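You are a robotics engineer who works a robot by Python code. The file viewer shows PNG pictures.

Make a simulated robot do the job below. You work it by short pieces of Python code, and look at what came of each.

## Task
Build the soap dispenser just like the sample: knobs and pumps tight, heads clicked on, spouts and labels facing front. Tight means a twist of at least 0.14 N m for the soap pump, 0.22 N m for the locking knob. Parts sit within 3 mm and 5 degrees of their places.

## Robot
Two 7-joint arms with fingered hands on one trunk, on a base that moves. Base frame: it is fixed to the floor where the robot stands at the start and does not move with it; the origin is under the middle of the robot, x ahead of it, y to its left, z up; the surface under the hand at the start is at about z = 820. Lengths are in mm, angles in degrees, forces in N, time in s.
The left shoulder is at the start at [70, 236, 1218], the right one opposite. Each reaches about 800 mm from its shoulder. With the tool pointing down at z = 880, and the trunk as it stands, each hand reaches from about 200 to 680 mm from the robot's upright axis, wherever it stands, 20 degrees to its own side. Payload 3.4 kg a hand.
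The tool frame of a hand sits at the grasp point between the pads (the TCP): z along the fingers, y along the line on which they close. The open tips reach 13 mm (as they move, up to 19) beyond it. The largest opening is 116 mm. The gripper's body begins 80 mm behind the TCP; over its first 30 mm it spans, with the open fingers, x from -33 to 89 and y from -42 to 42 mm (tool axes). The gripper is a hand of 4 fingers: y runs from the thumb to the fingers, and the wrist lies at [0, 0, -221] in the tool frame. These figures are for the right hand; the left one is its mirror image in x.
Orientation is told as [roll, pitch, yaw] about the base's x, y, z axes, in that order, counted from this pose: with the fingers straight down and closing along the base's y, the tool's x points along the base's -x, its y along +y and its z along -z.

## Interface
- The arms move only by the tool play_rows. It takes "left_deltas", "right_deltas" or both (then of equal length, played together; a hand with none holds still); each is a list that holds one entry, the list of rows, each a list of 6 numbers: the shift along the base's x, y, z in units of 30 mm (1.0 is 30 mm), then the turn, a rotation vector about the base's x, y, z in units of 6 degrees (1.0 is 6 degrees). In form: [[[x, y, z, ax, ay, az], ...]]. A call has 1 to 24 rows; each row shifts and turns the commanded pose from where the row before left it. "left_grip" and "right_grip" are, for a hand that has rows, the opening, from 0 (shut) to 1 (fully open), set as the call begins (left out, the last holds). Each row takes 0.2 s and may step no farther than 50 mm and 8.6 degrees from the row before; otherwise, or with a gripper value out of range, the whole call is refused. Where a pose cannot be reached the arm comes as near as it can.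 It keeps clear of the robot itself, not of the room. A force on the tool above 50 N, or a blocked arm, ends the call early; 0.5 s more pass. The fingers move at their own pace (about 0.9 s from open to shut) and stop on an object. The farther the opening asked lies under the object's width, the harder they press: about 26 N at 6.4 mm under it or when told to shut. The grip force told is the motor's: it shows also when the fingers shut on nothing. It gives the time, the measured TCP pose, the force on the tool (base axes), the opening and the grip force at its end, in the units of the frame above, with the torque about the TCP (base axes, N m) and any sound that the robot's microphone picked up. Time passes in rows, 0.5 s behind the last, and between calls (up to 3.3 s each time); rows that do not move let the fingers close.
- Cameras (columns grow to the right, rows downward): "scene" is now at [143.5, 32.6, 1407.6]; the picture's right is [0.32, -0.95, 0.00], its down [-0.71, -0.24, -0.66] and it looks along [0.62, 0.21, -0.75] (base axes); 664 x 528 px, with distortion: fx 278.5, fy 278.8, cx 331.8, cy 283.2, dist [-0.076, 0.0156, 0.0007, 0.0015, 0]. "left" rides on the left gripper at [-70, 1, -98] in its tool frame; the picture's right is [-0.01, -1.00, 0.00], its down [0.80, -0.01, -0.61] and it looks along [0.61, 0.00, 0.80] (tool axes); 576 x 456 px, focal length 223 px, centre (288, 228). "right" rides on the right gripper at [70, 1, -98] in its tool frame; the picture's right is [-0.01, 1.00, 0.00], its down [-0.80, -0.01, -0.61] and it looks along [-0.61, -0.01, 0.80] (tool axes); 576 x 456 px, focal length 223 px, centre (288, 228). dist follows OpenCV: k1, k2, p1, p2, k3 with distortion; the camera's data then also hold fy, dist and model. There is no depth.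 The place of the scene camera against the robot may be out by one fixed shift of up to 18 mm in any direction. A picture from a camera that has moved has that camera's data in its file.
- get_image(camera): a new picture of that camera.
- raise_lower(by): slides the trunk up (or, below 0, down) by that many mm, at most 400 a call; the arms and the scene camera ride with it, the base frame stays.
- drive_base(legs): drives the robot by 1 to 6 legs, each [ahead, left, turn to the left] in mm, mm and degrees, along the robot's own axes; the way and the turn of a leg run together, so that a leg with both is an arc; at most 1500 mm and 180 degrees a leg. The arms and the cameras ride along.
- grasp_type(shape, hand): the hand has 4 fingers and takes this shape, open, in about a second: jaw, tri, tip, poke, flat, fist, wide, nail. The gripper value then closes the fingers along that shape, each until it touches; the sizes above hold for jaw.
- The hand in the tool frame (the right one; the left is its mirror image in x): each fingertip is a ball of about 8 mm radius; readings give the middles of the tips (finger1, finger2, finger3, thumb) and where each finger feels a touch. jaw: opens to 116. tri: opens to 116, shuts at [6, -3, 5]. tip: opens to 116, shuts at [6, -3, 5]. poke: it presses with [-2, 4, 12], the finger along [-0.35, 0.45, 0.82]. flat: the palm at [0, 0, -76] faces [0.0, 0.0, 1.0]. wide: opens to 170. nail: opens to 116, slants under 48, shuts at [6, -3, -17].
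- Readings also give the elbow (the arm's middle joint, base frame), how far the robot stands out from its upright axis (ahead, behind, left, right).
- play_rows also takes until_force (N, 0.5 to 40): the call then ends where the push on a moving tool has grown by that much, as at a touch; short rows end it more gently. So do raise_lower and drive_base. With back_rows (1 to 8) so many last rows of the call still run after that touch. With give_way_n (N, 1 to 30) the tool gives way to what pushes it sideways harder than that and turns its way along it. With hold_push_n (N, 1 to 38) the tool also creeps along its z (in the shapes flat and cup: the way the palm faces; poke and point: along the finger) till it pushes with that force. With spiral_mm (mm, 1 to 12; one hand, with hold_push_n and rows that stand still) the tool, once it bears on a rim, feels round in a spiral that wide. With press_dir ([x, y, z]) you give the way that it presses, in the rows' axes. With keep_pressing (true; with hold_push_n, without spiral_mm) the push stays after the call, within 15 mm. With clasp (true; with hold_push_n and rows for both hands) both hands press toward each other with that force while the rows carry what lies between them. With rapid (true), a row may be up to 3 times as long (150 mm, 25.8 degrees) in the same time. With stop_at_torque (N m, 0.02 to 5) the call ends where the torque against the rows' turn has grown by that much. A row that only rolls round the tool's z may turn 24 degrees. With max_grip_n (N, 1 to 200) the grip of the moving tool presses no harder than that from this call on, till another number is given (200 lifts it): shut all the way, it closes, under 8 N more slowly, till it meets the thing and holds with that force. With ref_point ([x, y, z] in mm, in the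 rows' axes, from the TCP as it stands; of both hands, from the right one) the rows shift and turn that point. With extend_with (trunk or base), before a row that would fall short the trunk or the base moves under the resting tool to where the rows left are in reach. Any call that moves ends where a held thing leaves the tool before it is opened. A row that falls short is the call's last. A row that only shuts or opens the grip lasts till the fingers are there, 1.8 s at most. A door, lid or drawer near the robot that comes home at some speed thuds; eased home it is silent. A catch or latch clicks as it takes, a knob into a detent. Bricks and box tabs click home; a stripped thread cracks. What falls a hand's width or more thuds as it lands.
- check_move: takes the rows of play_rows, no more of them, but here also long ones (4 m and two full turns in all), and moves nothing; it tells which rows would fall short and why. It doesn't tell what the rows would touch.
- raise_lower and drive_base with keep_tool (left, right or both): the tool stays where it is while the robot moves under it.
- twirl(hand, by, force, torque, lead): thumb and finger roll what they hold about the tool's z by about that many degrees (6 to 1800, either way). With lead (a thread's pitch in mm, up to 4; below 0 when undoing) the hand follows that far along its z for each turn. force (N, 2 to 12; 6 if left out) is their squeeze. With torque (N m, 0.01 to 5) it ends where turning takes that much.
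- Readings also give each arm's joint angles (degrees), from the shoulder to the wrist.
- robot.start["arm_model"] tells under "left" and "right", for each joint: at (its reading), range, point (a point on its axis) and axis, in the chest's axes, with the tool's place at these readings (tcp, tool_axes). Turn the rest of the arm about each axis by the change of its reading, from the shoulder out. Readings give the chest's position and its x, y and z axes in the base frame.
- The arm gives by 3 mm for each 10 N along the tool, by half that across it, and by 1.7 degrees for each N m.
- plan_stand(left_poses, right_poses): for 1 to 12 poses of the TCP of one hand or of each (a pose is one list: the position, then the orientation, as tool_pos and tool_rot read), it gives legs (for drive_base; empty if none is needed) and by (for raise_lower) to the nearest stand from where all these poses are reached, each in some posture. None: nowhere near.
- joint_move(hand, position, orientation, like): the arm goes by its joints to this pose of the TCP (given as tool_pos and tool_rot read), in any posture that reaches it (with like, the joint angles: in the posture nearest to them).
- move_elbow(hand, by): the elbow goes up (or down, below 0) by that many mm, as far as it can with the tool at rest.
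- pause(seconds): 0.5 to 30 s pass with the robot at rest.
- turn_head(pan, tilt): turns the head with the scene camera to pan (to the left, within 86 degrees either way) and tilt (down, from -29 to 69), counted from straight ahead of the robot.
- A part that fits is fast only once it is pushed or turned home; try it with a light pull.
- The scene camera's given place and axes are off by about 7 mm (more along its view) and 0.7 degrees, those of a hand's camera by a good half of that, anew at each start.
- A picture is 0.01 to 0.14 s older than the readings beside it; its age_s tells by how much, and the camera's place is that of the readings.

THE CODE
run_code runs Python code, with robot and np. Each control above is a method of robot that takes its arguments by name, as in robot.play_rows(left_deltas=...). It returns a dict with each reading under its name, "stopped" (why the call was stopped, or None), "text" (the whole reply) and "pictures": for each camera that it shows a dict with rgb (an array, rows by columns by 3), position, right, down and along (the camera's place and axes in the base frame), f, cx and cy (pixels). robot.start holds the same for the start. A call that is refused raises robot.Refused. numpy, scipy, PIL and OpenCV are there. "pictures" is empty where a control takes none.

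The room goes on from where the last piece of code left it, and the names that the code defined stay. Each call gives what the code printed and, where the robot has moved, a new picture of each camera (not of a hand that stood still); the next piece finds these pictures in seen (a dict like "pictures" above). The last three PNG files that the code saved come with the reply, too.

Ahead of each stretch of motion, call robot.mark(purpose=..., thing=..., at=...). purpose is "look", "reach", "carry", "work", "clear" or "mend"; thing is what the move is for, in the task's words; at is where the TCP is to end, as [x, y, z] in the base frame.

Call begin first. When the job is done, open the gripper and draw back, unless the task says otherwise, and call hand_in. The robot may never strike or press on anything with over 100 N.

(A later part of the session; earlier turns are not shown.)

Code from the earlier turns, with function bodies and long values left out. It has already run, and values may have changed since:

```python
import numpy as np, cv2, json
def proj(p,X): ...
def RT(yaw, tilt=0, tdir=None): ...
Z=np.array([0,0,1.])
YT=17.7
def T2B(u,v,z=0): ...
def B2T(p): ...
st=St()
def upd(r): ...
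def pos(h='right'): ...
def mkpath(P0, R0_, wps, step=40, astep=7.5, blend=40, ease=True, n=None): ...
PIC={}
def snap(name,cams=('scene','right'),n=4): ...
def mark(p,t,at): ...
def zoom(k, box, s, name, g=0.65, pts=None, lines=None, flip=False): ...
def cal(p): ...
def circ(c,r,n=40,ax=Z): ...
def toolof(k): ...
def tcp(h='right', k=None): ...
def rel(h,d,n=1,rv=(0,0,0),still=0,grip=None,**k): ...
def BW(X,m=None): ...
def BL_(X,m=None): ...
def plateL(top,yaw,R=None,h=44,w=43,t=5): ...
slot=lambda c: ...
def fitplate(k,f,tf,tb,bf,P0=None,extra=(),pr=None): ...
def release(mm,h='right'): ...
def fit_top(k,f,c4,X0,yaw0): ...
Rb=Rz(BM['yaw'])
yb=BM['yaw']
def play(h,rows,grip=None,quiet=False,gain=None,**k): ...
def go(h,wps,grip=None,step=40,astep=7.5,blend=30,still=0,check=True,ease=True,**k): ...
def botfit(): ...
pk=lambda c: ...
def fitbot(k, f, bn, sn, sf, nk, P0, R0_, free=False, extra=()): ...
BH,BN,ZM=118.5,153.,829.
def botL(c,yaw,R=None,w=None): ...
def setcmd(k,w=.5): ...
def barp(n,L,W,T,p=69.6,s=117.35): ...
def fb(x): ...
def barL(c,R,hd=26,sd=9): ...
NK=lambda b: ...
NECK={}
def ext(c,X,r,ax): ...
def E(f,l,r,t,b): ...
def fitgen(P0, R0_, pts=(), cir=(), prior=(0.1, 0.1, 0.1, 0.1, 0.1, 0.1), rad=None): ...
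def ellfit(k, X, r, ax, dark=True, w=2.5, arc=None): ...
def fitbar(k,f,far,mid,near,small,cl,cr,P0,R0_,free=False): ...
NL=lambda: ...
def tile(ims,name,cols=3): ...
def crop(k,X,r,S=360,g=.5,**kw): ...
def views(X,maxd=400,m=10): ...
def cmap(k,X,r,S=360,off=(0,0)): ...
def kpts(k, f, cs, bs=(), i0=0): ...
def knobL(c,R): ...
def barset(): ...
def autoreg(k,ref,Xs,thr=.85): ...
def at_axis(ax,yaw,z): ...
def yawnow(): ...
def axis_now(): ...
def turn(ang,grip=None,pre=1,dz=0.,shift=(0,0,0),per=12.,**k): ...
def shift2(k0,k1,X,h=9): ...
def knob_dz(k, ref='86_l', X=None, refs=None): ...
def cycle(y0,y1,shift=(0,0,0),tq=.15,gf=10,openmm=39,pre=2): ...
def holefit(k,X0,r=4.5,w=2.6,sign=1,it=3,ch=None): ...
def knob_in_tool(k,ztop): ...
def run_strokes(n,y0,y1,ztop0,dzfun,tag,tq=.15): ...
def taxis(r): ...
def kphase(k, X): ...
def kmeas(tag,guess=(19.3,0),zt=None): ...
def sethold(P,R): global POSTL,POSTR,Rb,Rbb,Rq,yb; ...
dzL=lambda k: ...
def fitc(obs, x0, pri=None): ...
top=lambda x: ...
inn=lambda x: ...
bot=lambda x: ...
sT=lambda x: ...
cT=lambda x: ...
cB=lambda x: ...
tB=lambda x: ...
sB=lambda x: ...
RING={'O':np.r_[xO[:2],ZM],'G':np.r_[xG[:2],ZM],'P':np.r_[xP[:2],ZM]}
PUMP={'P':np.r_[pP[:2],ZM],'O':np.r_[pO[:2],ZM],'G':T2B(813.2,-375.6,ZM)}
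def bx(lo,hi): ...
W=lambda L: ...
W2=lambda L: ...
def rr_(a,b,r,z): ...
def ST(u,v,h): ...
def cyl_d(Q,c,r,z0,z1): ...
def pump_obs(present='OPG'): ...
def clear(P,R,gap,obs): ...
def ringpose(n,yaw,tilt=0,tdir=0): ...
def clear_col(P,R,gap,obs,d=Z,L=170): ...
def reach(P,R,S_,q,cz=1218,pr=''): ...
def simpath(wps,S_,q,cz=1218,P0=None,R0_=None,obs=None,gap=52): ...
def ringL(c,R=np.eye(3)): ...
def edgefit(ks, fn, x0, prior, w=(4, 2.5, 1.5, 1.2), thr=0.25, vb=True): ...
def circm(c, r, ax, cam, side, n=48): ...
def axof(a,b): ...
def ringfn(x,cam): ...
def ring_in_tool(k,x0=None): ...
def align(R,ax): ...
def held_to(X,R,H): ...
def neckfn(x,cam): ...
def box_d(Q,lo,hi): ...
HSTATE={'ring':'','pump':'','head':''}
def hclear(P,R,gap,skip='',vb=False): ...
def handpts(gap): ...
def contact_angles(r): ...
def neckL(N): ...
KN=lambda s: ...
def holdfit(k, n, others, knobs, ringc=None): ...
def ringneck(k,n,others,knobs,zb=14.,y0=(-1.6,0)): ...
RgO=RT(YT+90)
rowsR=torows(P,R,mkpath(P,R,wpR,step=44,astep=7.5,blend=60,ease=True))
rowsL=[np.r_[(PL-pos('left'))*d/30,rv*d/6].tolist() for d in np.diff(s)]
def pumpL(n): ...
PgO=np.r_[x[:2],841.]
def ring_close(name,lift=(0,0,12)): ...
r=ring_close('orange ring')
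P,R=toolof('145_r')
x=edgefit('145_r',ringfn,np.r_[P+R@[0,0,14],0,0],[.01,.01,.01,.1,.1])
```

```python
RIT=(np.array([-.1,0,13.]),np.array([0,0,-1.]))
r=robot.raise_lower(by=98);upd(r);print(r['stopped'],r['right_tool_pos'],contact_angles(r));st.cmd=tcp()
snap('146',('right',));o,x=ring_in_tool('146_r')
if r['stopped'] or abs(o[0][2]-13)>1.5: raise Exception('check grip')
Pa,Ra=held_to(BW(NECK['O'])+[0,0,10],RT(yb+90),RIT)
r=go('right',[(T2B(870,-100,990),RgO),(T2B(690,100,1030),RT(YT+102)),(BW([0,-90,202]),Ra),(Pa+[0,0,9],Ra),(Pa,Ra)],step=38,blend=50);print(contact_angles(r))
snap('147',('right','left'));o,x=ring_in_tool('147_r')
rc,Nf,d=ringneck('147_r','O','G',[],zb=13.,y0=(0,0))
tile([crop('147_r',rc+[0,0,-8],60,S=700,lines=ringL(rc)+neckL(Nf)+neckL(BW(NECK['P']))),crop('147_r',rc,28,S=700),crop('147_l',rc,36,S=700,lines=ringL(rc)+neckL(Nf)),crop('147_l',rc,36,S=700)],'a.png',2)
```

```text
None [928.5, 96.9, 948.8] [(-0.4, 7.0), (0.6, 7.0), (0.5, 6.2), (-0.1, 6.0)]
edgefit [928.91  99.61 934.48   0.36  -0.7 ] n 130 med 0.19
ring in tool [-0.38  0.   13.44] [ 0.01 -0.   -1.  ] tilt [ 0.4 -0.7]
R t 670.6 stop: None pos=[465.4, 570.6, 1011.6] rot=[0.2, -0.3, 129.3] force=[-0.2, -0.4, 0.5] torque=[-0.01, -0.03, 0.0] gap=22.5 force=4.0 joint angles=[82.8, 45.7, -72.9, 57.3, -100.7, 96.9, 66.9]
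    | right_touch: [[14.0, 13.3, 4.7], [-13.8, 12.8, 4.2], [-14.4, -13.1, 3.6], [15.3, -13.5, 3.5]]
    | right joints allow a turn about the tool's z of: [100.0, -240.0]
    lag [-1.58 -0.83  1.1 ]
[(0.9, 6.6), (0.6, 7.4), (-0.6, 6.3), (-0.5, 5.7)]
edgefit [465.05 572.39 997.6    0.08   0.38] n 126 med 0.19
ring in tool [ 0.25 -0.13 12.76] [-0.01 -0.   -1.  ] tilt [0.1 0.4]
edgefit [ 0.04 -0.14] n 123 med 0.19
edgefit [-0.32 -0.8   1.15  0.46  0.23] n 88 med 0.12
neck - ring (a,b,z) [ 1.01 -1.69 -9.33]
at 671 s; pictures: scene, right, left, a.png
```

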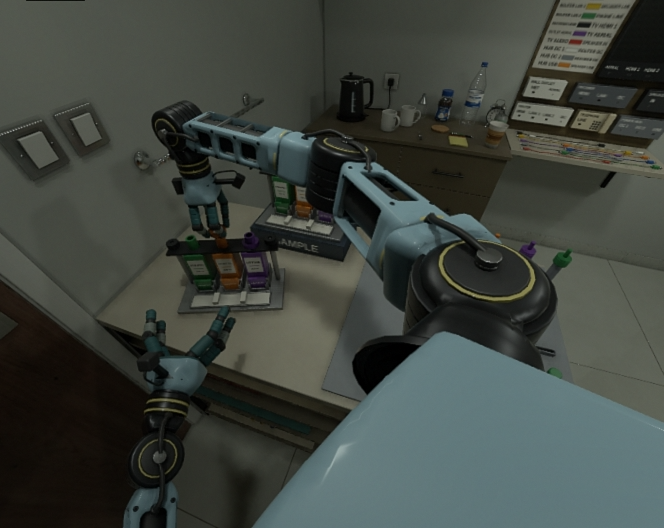

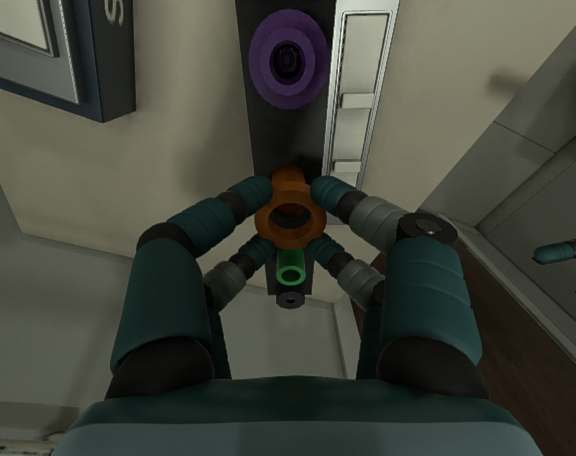

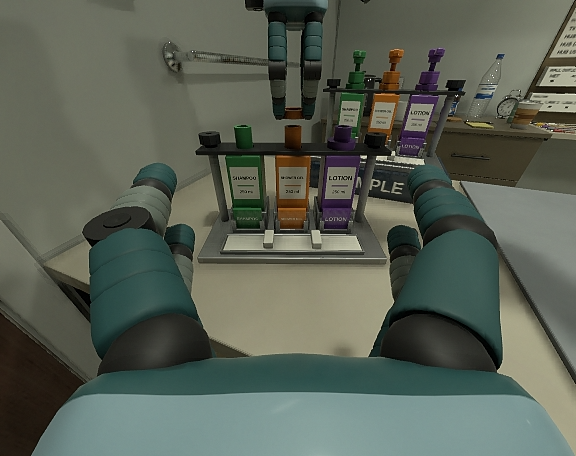

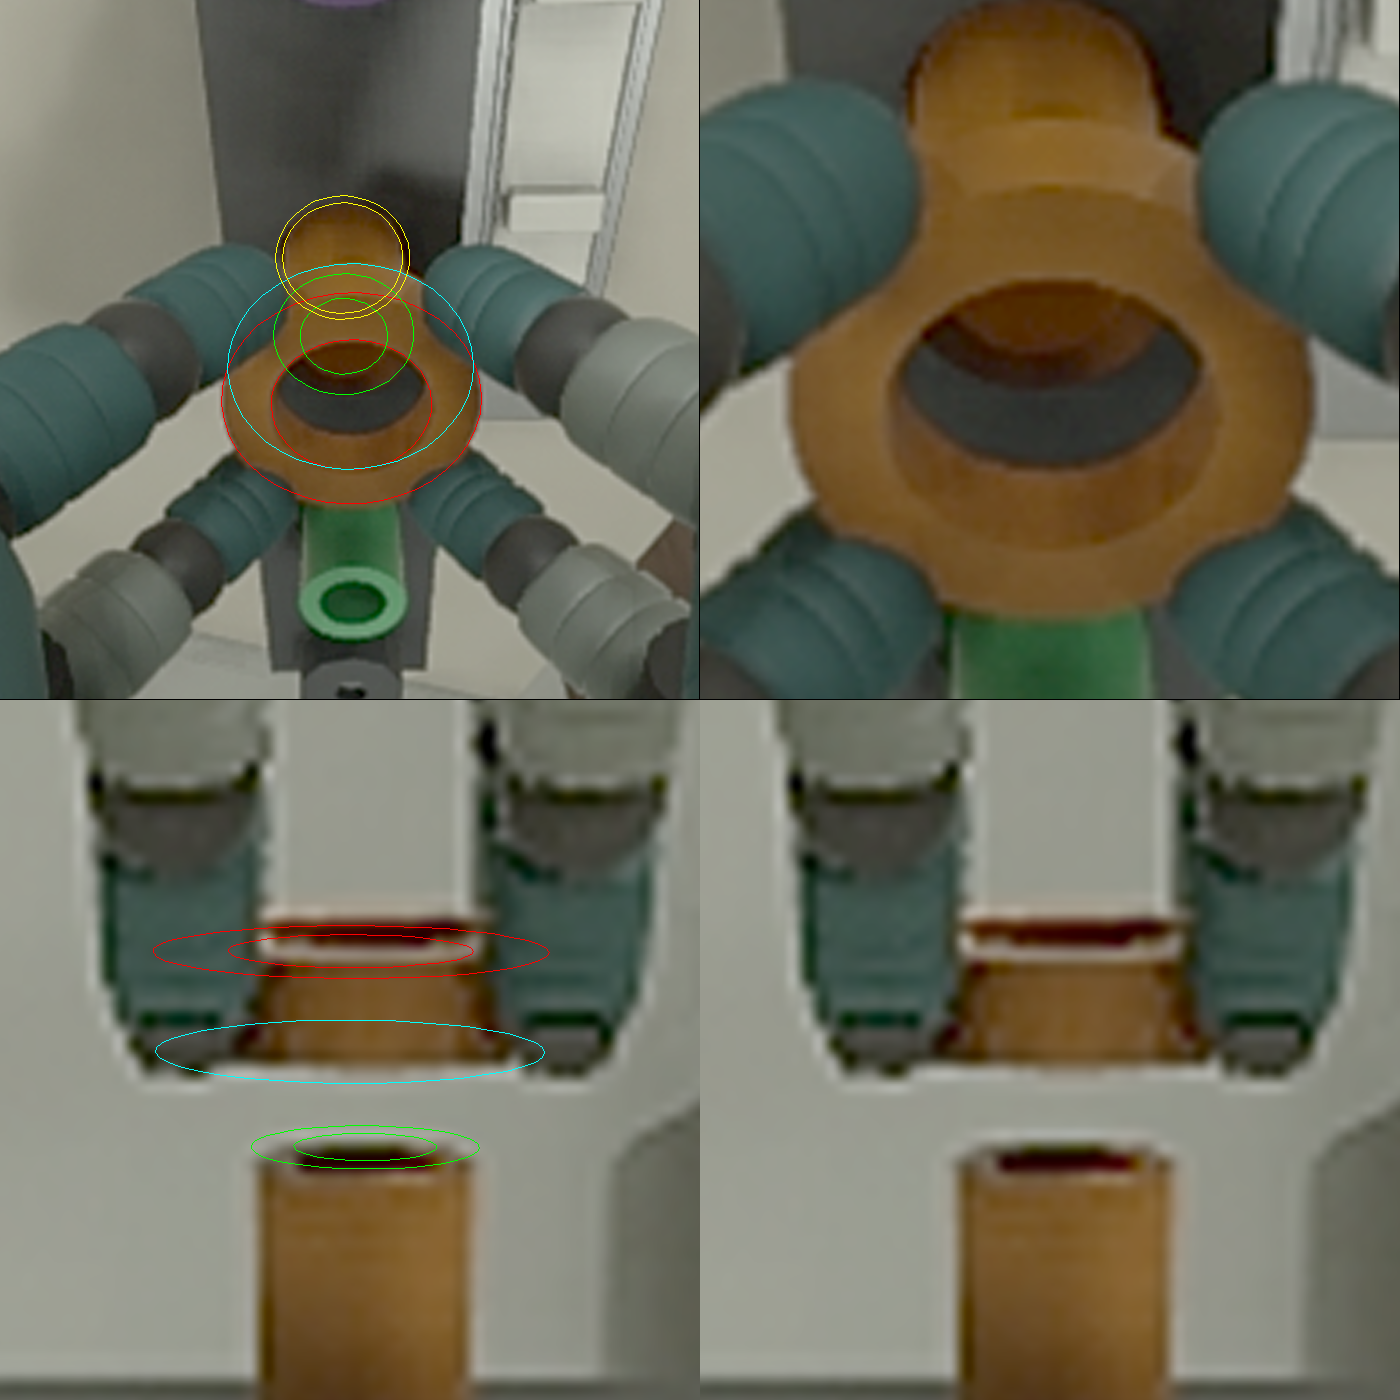

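```python
r=rel('right',Rb@[1.0,.7,-9],2)
snap('148',('right','left'));rc,Nf,d=ringneck('148_r','O','G',[],zb=13.,y0=(0,0))
def prof_center(k,X,half,rows,ch=None,dark=True):
    # centre (mm along b) of a band between two edges in the left picture, sampled along b through X
    c=cal(k);g=PIC[k]['rgb'].astype(np.float32);g=g.mean(2) if ch is None else g@np.array(ch,np.float32);s=np.arange(-half-5,half+5.01,.1);o=[]
    for dz in rows:
        u=proj(c,np.array(X)+s[:,None]*Rb[:,1]+[0,0,dz]).astype(np.float32);o.append(cv2.remap(g,u[None,:,0],u[None,:,1],cv2.INTER_CUBIC)[0])
    v=np.gradient(np.mean(o,0));e=[]
    for sg in(-1,1):
        m=np.abs(s-sg*half)<4.5;w=np.maximum(v*(sg if dark else -sg),0)*m;w=np.maximum(w-.4*w.max(),0);e.append((w*s).sum()/w.sum())
    return round((e[0]+e[1])/2,2),round(e[1]-e[0],2)
def lr_check(k,Nf,rc):
    n=prof_center(k,Nf,12,[-6,-9,-12,-15]);fo=prof_center(k,Nf+Rb@[-19,0,rc[2]-Nf[2]],27,[10,12,14]);fi=prof_center(k,Nf+Rb@[-22,0,rc[2]-Nf[2]],10.5,[18,20,22],dark=False)
    print('left cam: neck',n,'fingers outer',fo,'inner',fi,'=> neck - hand b',round(n[0]-(fo[0]+fi[0])/2,2))
lr_check('147_l',Nf,rc+[0,0,9]);lr_check('148_l',Nf,rc)
tile([crop('148_r',rc,28,S=700,lines=ringL(rc)+neckL(Nf)),crop('148_l',rc,36,S=700)],'a.png',2)
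```

```text
R t 671.4 stop: None pos=[466.6, 573.2, 1001.6] rot=[0.3, -0.2, 129.3] force=[0.8, 0.7, -0.6] torque=[-0.01, -0.02, -0.03] gap=22.5 force=4.5 joint angles=[82.1, 45.3, -73.1, 56.2, -100.8, 96.0, 66.3]
    | right_touch: [[13.2, 12.6, 3.7], [-14.3, 13.6, 3.5], [-13.6, -13.0, 3.9], [15.3, -12.8, 3.7]]
    | right joints allow a turn about the tool's z of: [100.0, -230.0]
    lag [-0.09 -0.36  0.37]
edgefit [-0.03 -0.2 ] n 122 med 0.20
edgefit [-0.11 -1.87  0.31 -2.45  1.76] n 74 med 0.11
neck - ring (a,b,z) [-2.66  1.23 -1.03]
left cam: neck (np.float64(-2.04), np.float64(22.58)) fingers outer (np.float64(-2.5), np.float64(52.01)) inner (np.float64(-1.79), np.float64(18.96)) => neck - hand b 0.1
left cam: neck (np.float64(-2.12), np.float64(22.7)) fingers outer (np.float64(-2.4), np.float64(51.42)) inner (np.float64(-2.01), np.float64(18.78)) => neck - hand b 0.08
at 671 s; pictures: scene, right, a.png
```

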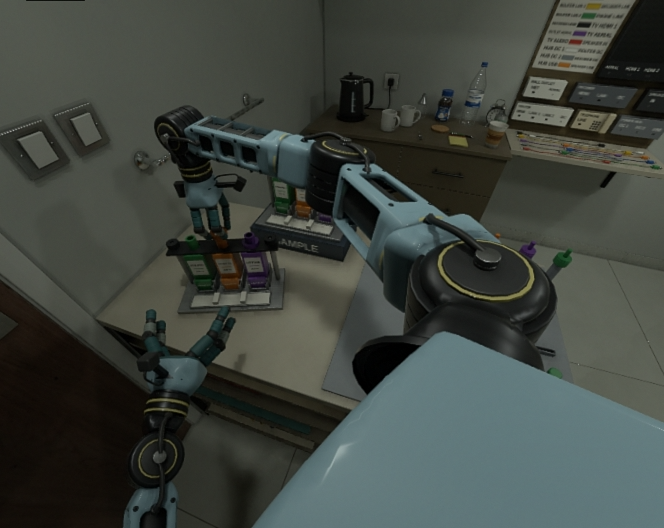

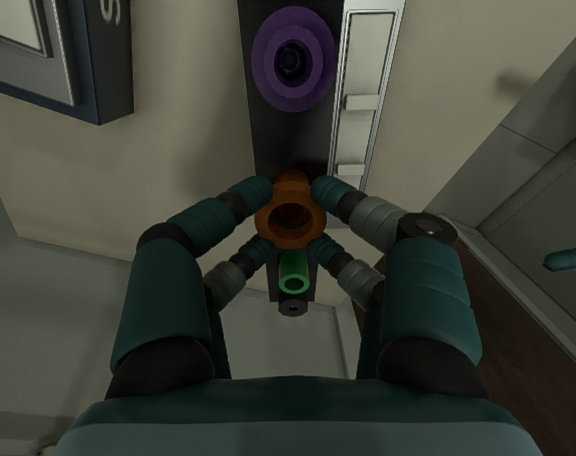

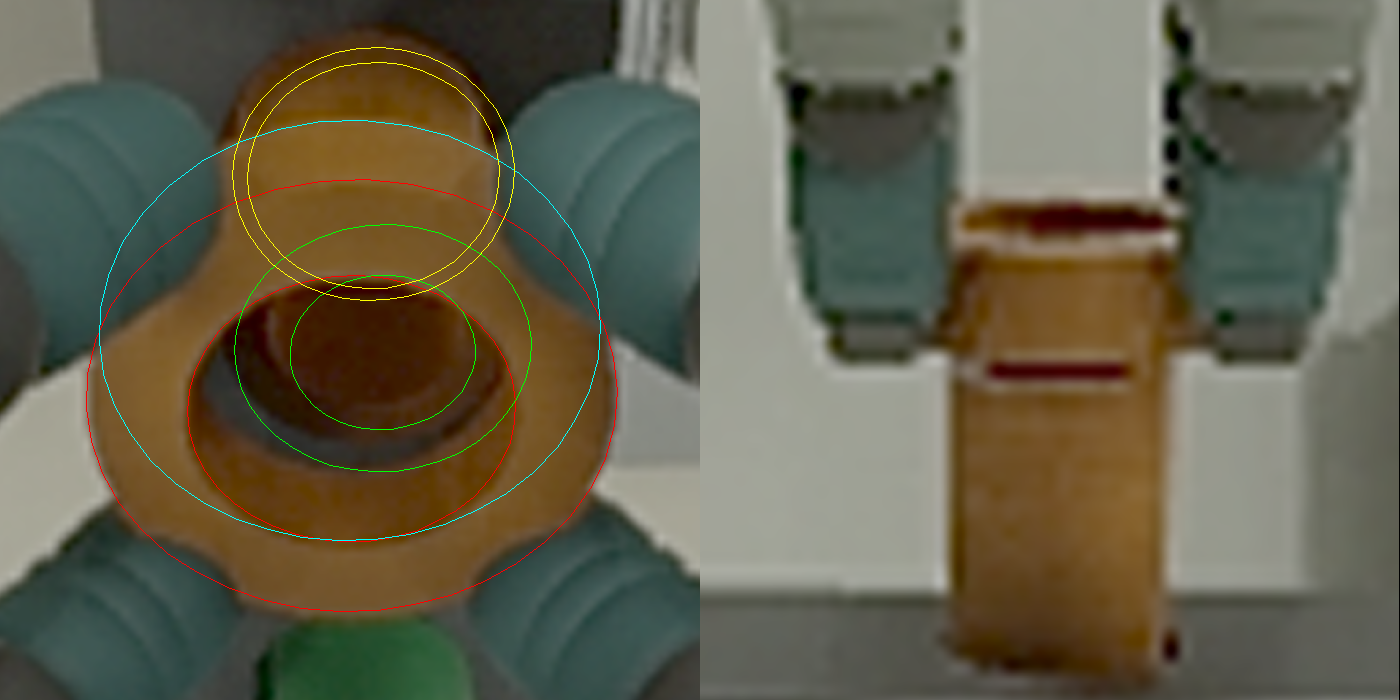

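```python
rows=[np.r_[Rb@[-1.0,.2,-.5]/30,0,0,0].tolist()]+[[0,0,-2/30,0,0,0]]*4+[[0,0,-5/30,0,0,0]]*4+[[0,0,-2/30,0,0,0]]*5
r=play('right',rows,until_force=1.8);print(contact_angles(r),BL_(pos('right')))
snap('149',('right','left'));P,R=toolof('149_r');rc=P+R@[0,0,13]
tile([crop('149_r',rc,34,S=700),crop('149_l',rc,36,S=700)],'a.png',2)
```

```text
R t 674.4 stop: stopped in row 12 (right hand): the force on the tool changed by as much as was asked; the commanded pose now lies on the row's line, as far along as the tool got pos=[467.8, 572.8, 972.3] rot=[0.2, -0.2, 129.3] force=[-1.0, -0.5, 1.1] torque=[0.0, -0.05, -0.01] gap=21.9 force=4.2 joint angles=[79.0, 45.2, -73.6, 55.8, -101.1, 92.5, 66.0]
    | right_touch: [[13.8, 13.5, 3.5], [-15.6, 13.4, 3.8], [-14.8, -12.9, 4.5], [16.3, -12.7, 5.7]]
    | right joints allow a turn about the tool's z of: [100.0, -230.0]
    | stopped in row 12 (right hand): the force on the tool changed by as much as was asked; the commanded pose now lies on the row's line, as far along as the tool got
[(-0.3, 6.6), (0.2, 5.7), (1.7, 5.5), (1.5, 4.7)] [  1.56  -1.22 139.51]
at 674 s; pictures: scene, right, a.png
```

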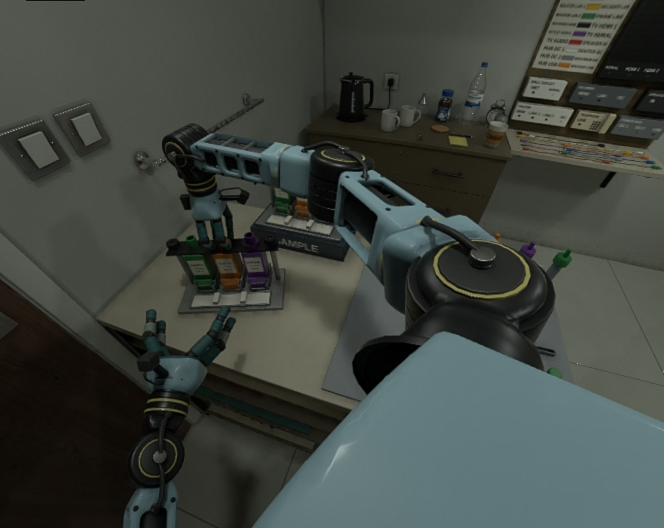

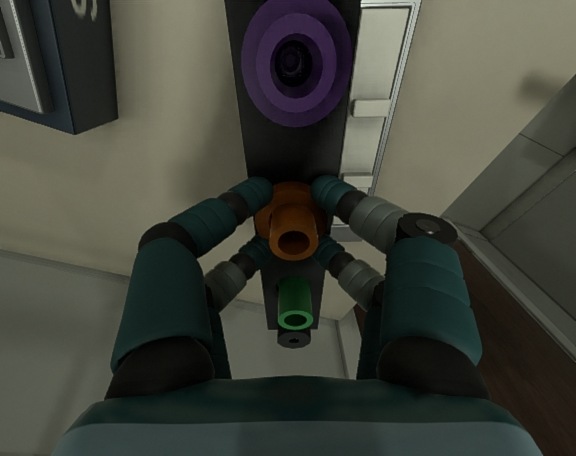

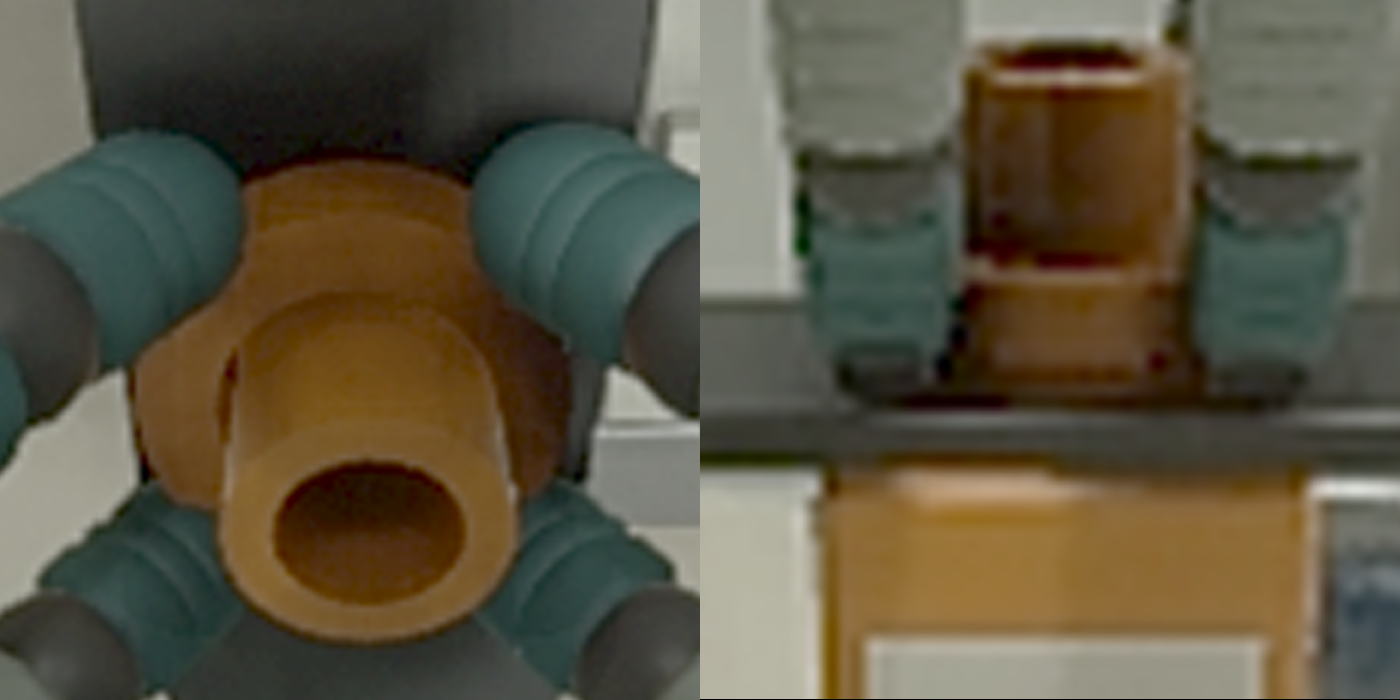

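```python
mark('clear','orange ring',BW([0,-10,205]))
release(38);st.cmd=tcp();HSTATE['ring']='PO'
YPK=YT+208;RpP=RT(YPK);PpP=np.r_[PUMP['P'][:2],975.6]
P0_,R0_=st.cmd
mark('reach','purple pump',PpP)
wp=[(P0_+[0,0,40],R0_),(BW([-5,-40,207]),RT(yb+97)),(T2B(650,120,1045),RT(YT+148)),(T2B(745,-170,1048),RT(YT+188)),(PpP+[0,0,62],RpP),(PpP+[0,0,30],RpP)]
print(min(clear(p,r_,38,pump_obs()) for p,r_ in mkpath(P0_,R0_,wp,step=8,astep=3,blend=40,ease=False)))
r=go('right',wp,step=46,astep=8.3,blend=40)
snap('150',('right','left'))
zoom('150_r',(0,0,576,456),2,'a.png',g=.5,lines=pumpL('O')+pumpL('P')+pumpL('G')+ringL(RING['G']))
zoom('150_l',(185,35,475,165),5,'b.png',g=.6)
```

```text
R t 675.6 stop: None pos=[468.8, 572.4, 971.1] rot=[0.3, -0.3, 129.3] force=[-0.2, 0.7, 0.0] torque=[-0.02, 0.01, -0.02] gap=37.5 force=0.0 joint angles=[79.0, 45.2, -73.6, 55.8, -101.1, 92.4, 66.0]
    | left_mean force: [0.26, -0.03, 0.16]
    | right_mean force: [-0.6, -0.06, 0.18]
    | right joints allow a turn about the tool's z of: [100.0, -230.0]
    lag [ 0.51 -0.38 -0.11]
tips [[19.0, 26.9, 4.7], [-18.5, 28.0, 5.2], [-18.6, -27.2, 4.9], [18.0, -26.7, 5.6]]
19.93236626431507
R t 680.5 stop: None pos=[863.3, -37.2, 1007.0] rot=[-0.1, 0.1, -134.4] force=[-0.1, -1.0, -0.8] torque=[0.0, -0.02, -0.01] gap=36.9 force=0.1 joint angles=[102.0, 143.3, -83.1, 72.9, -103.4, 100.3, -111.9]
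    | right joints allow a turn about the tool's z of: [290.0, -60.0]
    lag [-1.82 -3.01  0.52]
at 681 s; pictures: scene, right, a.png, b.png
```

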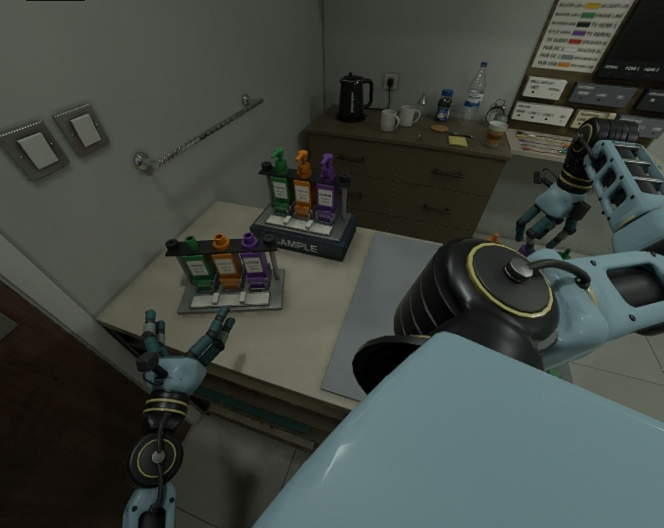

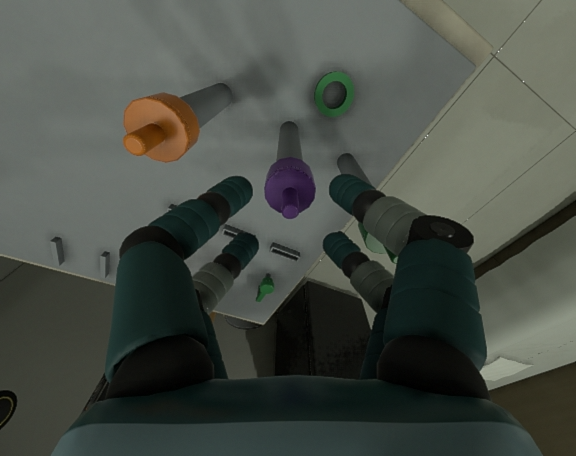

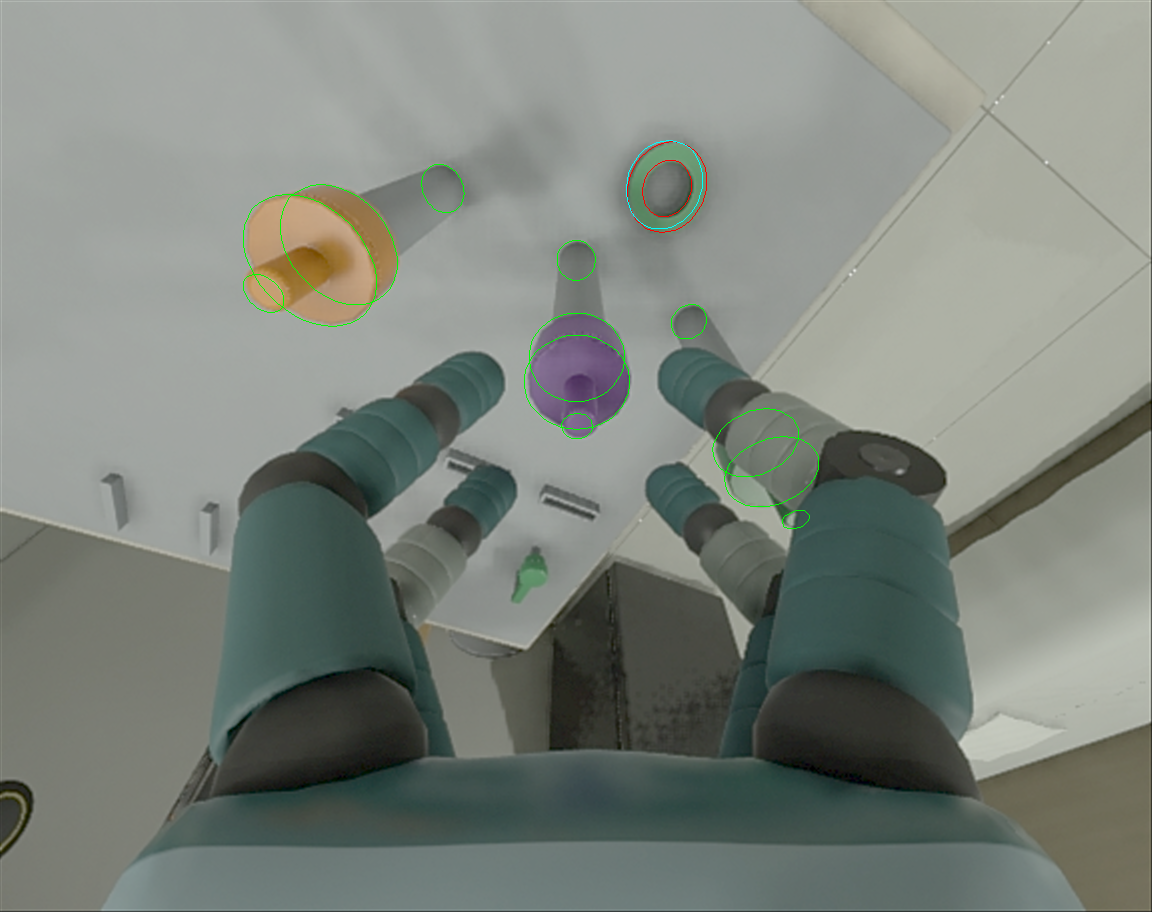

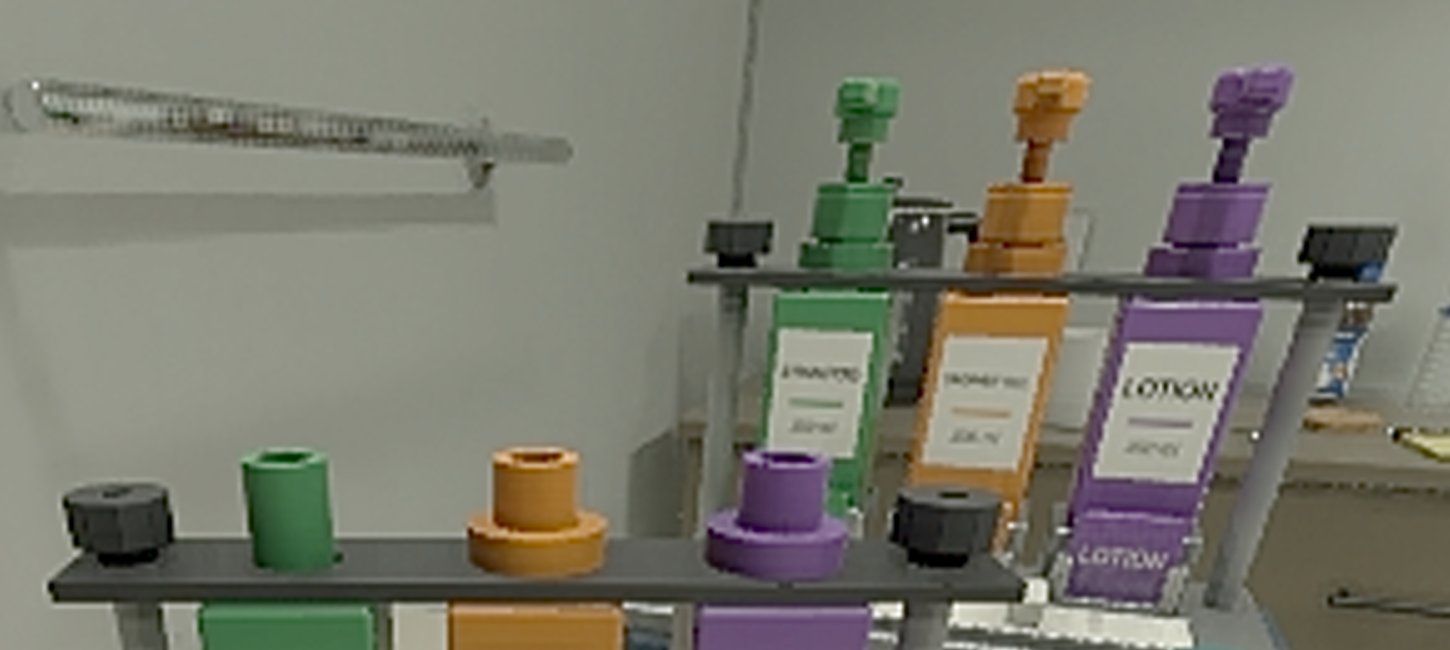

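```python
def colfn(x,cam):
    c=x[:3];return [circm(c,16.2,Z,cam,0,60),circm(c-[0,0,x[3]],16.2,Z,cam,1,60),circm(c+[0,0,x[4]],4.2,Z,cam,-1,24)]
for n in 'OP':
    x=edgefit('150_r',colfn,np.r_[PUMP[n][:2],977,19,23],[.01,.01,.15,.05,.05]);print(n,B2T(x[:3]))
xc=x
TB={}
for n in 'OPG':
    t=edgefit('150_r',lambda x,cam:[circm(np.r_[x[:2],828.5],x[2],Z,cam,1,60)],np.r_[PUMP[n][:2],11],[.01,.01,1]);TB[n]=t;print('tube',n,B2T(np.r_[t[:2],0]))
g_=edgefit('150_r',ringfn,np.r_[RING['G'][:2],828.5,0,0],[.01,.01,3,3,3]);print('ringG',B2T(g_[:3]))
P,R=toolof('150_r');print('collar - tool',xc[:3]-P,st.cmd[0]-P)
def colL(x): return [circ(x[:3],16.2),circ(x[:3]-[0,0,x[3]],16.2),circ(x[:3]+[0,0,x[4]],4.2)]
tile([crop('150_r',xc[:3],30,S=700,lines=colL(xc)),crop('150_r',xc[:3],30,S=700)],'a.png',2)
```

```text
edgefit [839.08  40.37 975.04  19.93  22.46] n 90 med 0.23
O [ 811.63 -216.65  975.04]
edgefit [864.77 -35.64 976.09  17.91  22.87] n 89 med 0.20
P [ 813.   -296.87  976.09]
edgefit [840.01  39.59  11.  ] n 15 med 0.08
tube O [ 812.28 -217.67    0.  ]
edgefit [864.35 -36.03  10.96] n 17 med 0.06
tube P [ 812.48 -297.12    0.  ]
edgefit [ 889.14 -111.79   10.93] n 24 med 0.07
tube G [ 813.06 -376.82    0.  ]
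edgefit [923.35 -42.36 828.46   0.    -0.01] n 121 med 0.19
ringG [ 866.76 -321.08  828.46]
collar - tool [  2.71   3.31 -29.15] [2.16 3.43 0.44]
at 681 s; pictures: a.png
```

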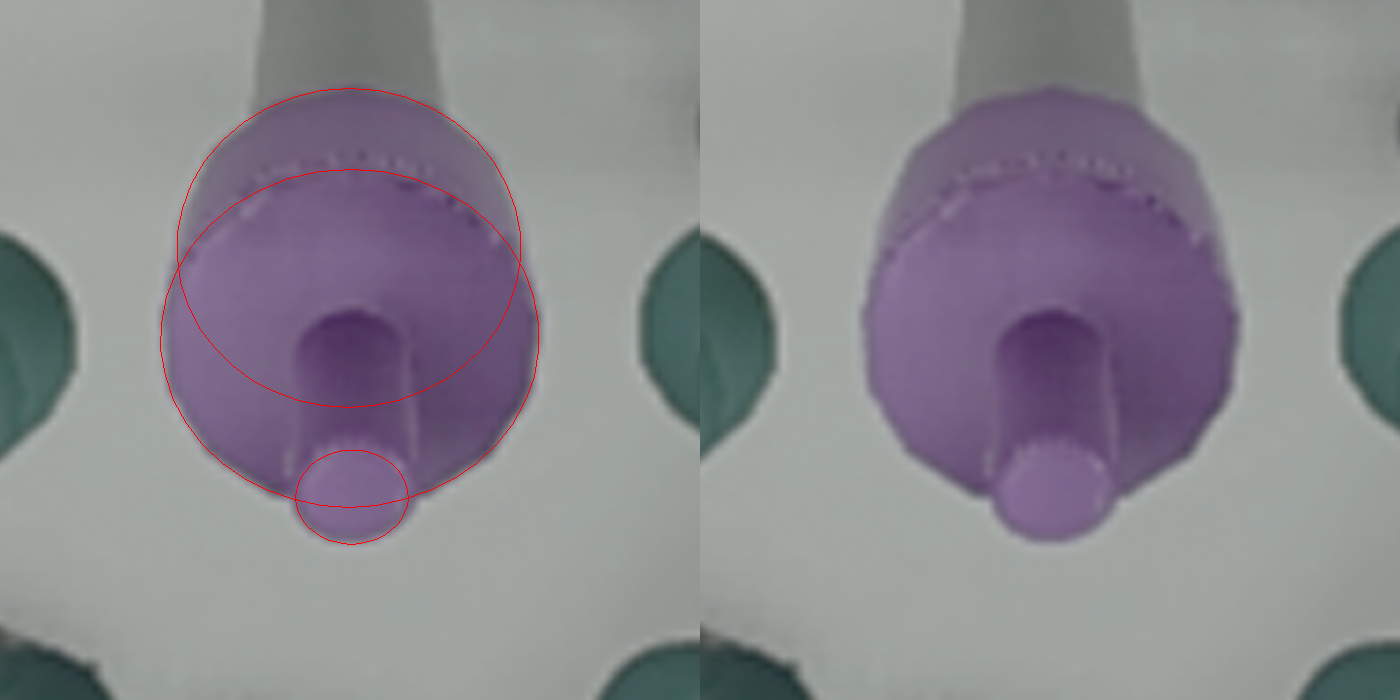

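```python
RING['G']=np.r_[g_[:2],ZM]
for n in 'OPG': PUMP[n]=np.r_[TB[n][:2],ZM]
setcmd('150_r',.7)
PpP=np.r_[xc[:2],974.3]
r=go('right',[(PpP+[0,0,18],RpP),(PpP,RpP)],step=10,blend=0,ease=False,grip=30/116)
snap('151',('right',));P,R=toolof('151_r')
def colfn2(x,cam): return [circm(x[:3],16.2,Z,cam,0,60),circm(x[:3]-[0,0,x[3]],16.2,Z,cam,1,60),circm(x[:3]+[0,0,x[4]],4.7,Z,cam,-1,24)]
x=edgefit('151_r',colfn2,np.r_[xc[:3],19,23],[.01,.01,.5,.05,.05],w=(5,3,1.5,1.2));print('collar top in tool',R.T@(x[:3]-P))
zoom('151_r',(200,130,380,300),5,'a.png',g=.5,lines=colL(x))
```

```text
R t 681.8 stop: None pos=[866.3, -34.4, 975.8] rot=[-0.1, 0.0, -134.4] force=[-0.7, 0.1, -0.1] torque=[-0.02, 0.01, 0.01] gap=29.8 force=0.1 joint angles=[104.2, 143.0, -87.8, 71.7, -104.0, 96.4, -111.9]
    | right joints allow a turn about the tool's z of: [290.0, -60.0]
    lag [1.4  1.64 1.91]
edgefit [865.26 -35.55 976.73  19.16  21.73] n 93 med 0.18
collar top in tool [-1.95  0.79 -0.11]
at 682 s; pictures: scene, right, a.png
```

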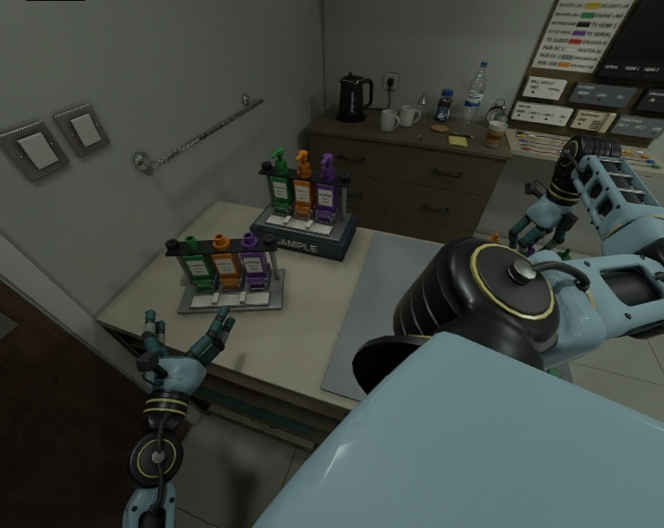

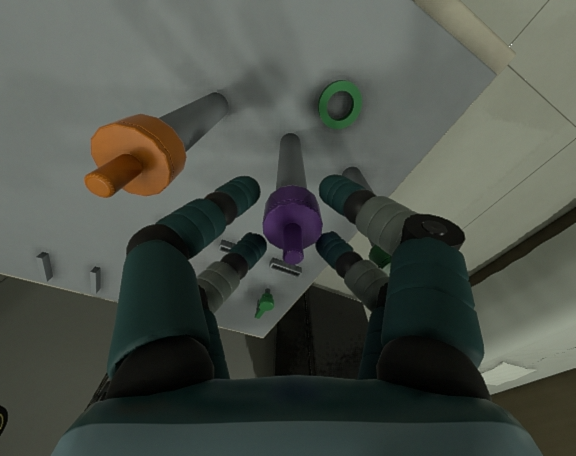

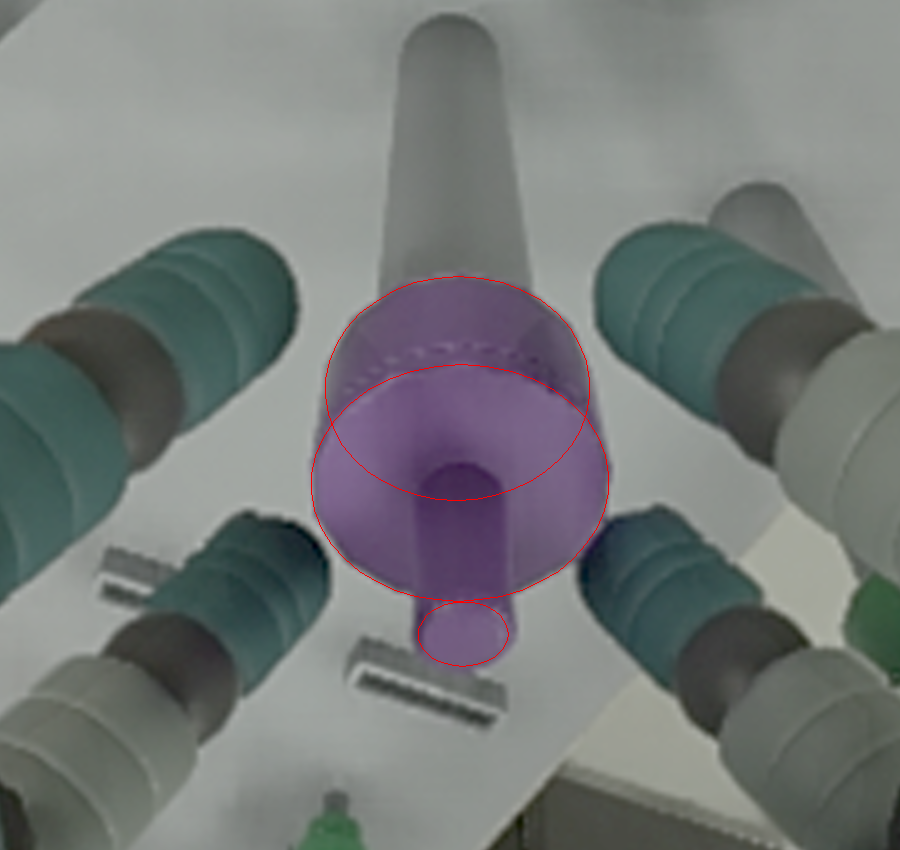

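```python
d=R@[-1.6,.6,2.0]
r=play('right',[np.r_[d/30,0,0,0].tolist()]+[[0]*6]*5,grip=0.,max_grip_n=6);print(r['right_fingertips'],contact_angles(r))
snap('152',('right',));P,R=toolof('152_r')
x=edgefit('152_r',colfn2,np.r_[P+R@[0,0,-2],19,22],[.01,.01,.5,.3,.3],w=(5,3,1.5,1.2));print('collar top in tool',R.T@(x[:3]-P))
zoom('152_r',(200,130,380,300),5,'a.png',g=.5,lines=colL(x))
```

```text
R t 683.1 stop: None pos=[864.8, -36.1, 973.2] rot=[-0.1, 0.0, -134.4] force=[0.1, 0.4, 0.9] torque=[0.02, 0.01, 0.02] gap=9.6 force=5.6 joint angles=[104.2, 143.5, -88.1, 72.2, -104.0, 96.2, -111.9]
    | left_mean force: [-0.07, -0.01, -0.29]
    | right_mean force: [0.09, 0.1, 0.11]
    | right_touch: [[13.6, 8.5, 3.8], [-14.0, 8.7, 4.0], [-14.6, -8.8, 4.0], [14.0, -7.2, 3.9]]
    | right joints allow a turn about the tool's z of: [290.0, -60.0]
    lag [0.28 0.96 0.86]
[[18.8, 13.1, 3.9], [-20.0, 13.0, 5.2], [-18.8, -12.3, 3.8], [18.1, -11.5, 3.5]] [(-0.1, 6.9), (-1.2, 7.4), (0.2, 5.5), (0.4, 5.9)]
edgefit [865.23 -35.13 977.57  18.5   21.66] n 83 med 0.26
collar top in tool [ 0.3   0.17 -3.12]
at 683 s; pictures: scene, right, a.png
```

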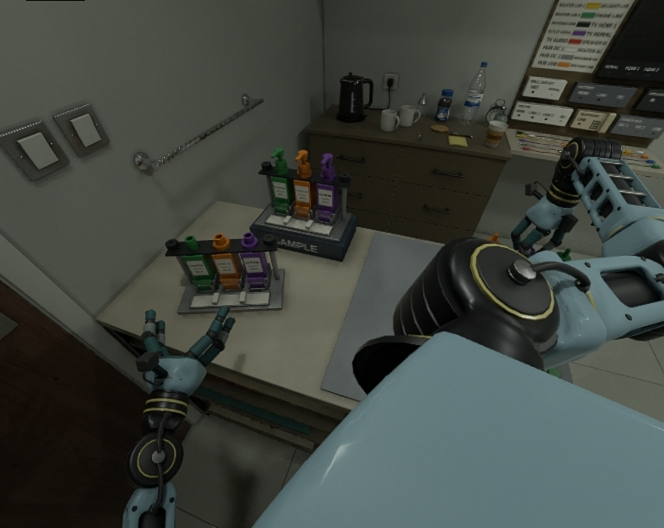

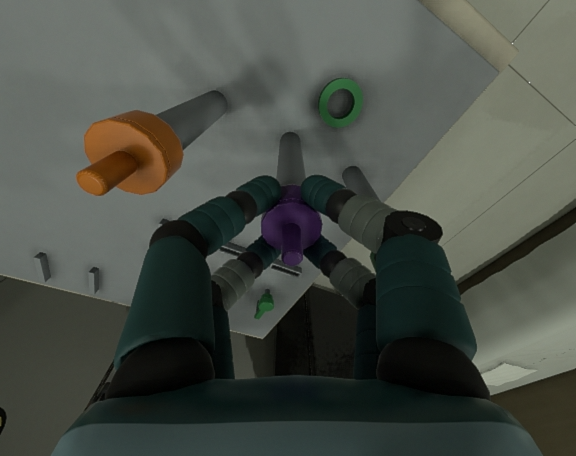

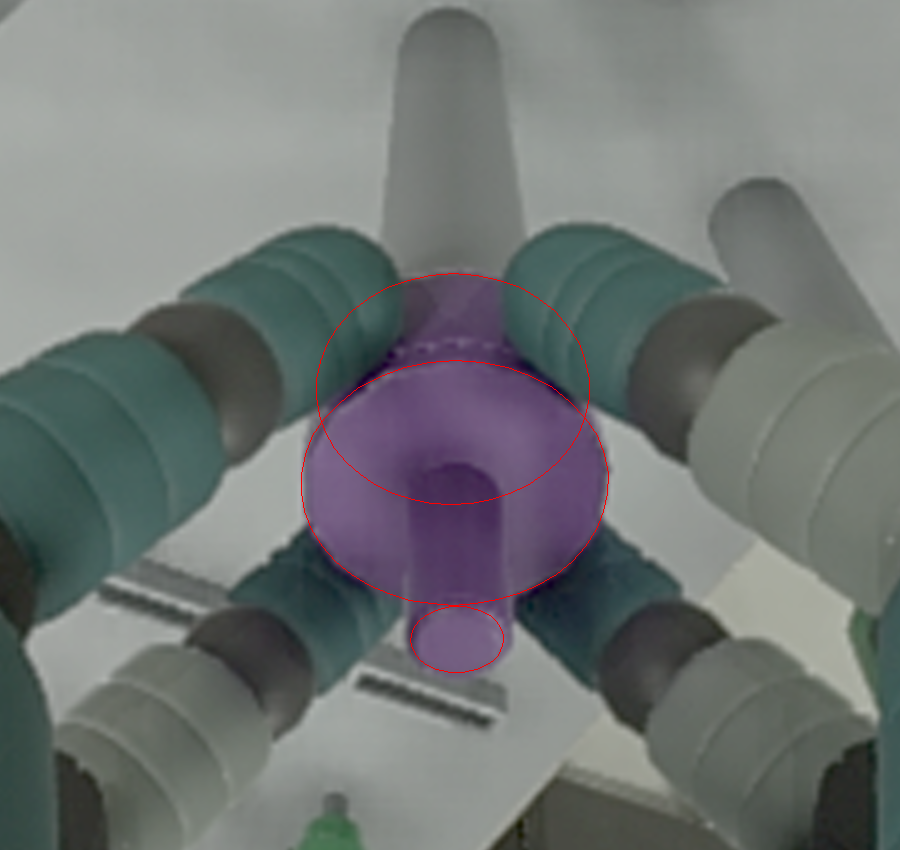

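```python
mark('carry','purple pump',BW(NECK['P'])+[0,0,8])
r=robot.raise_lower(by=160,until_force=6);upd(r);print(r['time'],r['stopped'],r['right_tool_pos'],r['right_contact_force'],contact_angles(r));st.cmd=tcp()
snap('153',('right','left','scene'));P,R=toolof('153_r')
a=zoom('153_r',(230,110,350,290),6,None,g=.5,pts=[P+R@[0,0,z] for z in(60,80,100,120,140)],lines=[circ(np.r_[PUMP['P'][:2],z],11) for z in(959,975)])
tile([a,zoom('153_r',(230,110,350,290),6,None,g=.5)],'a.png',2)
```

```text
693.9 None [864.5, -36.0, 1134.8] [-0.4, -0.6, -0.6] [(0.1, 6.7), (-0.5, 6.6), (0.6, 6.5), (-0.3, 6.2)]
at 694 s; pictures: scene, right, left, a.png
```

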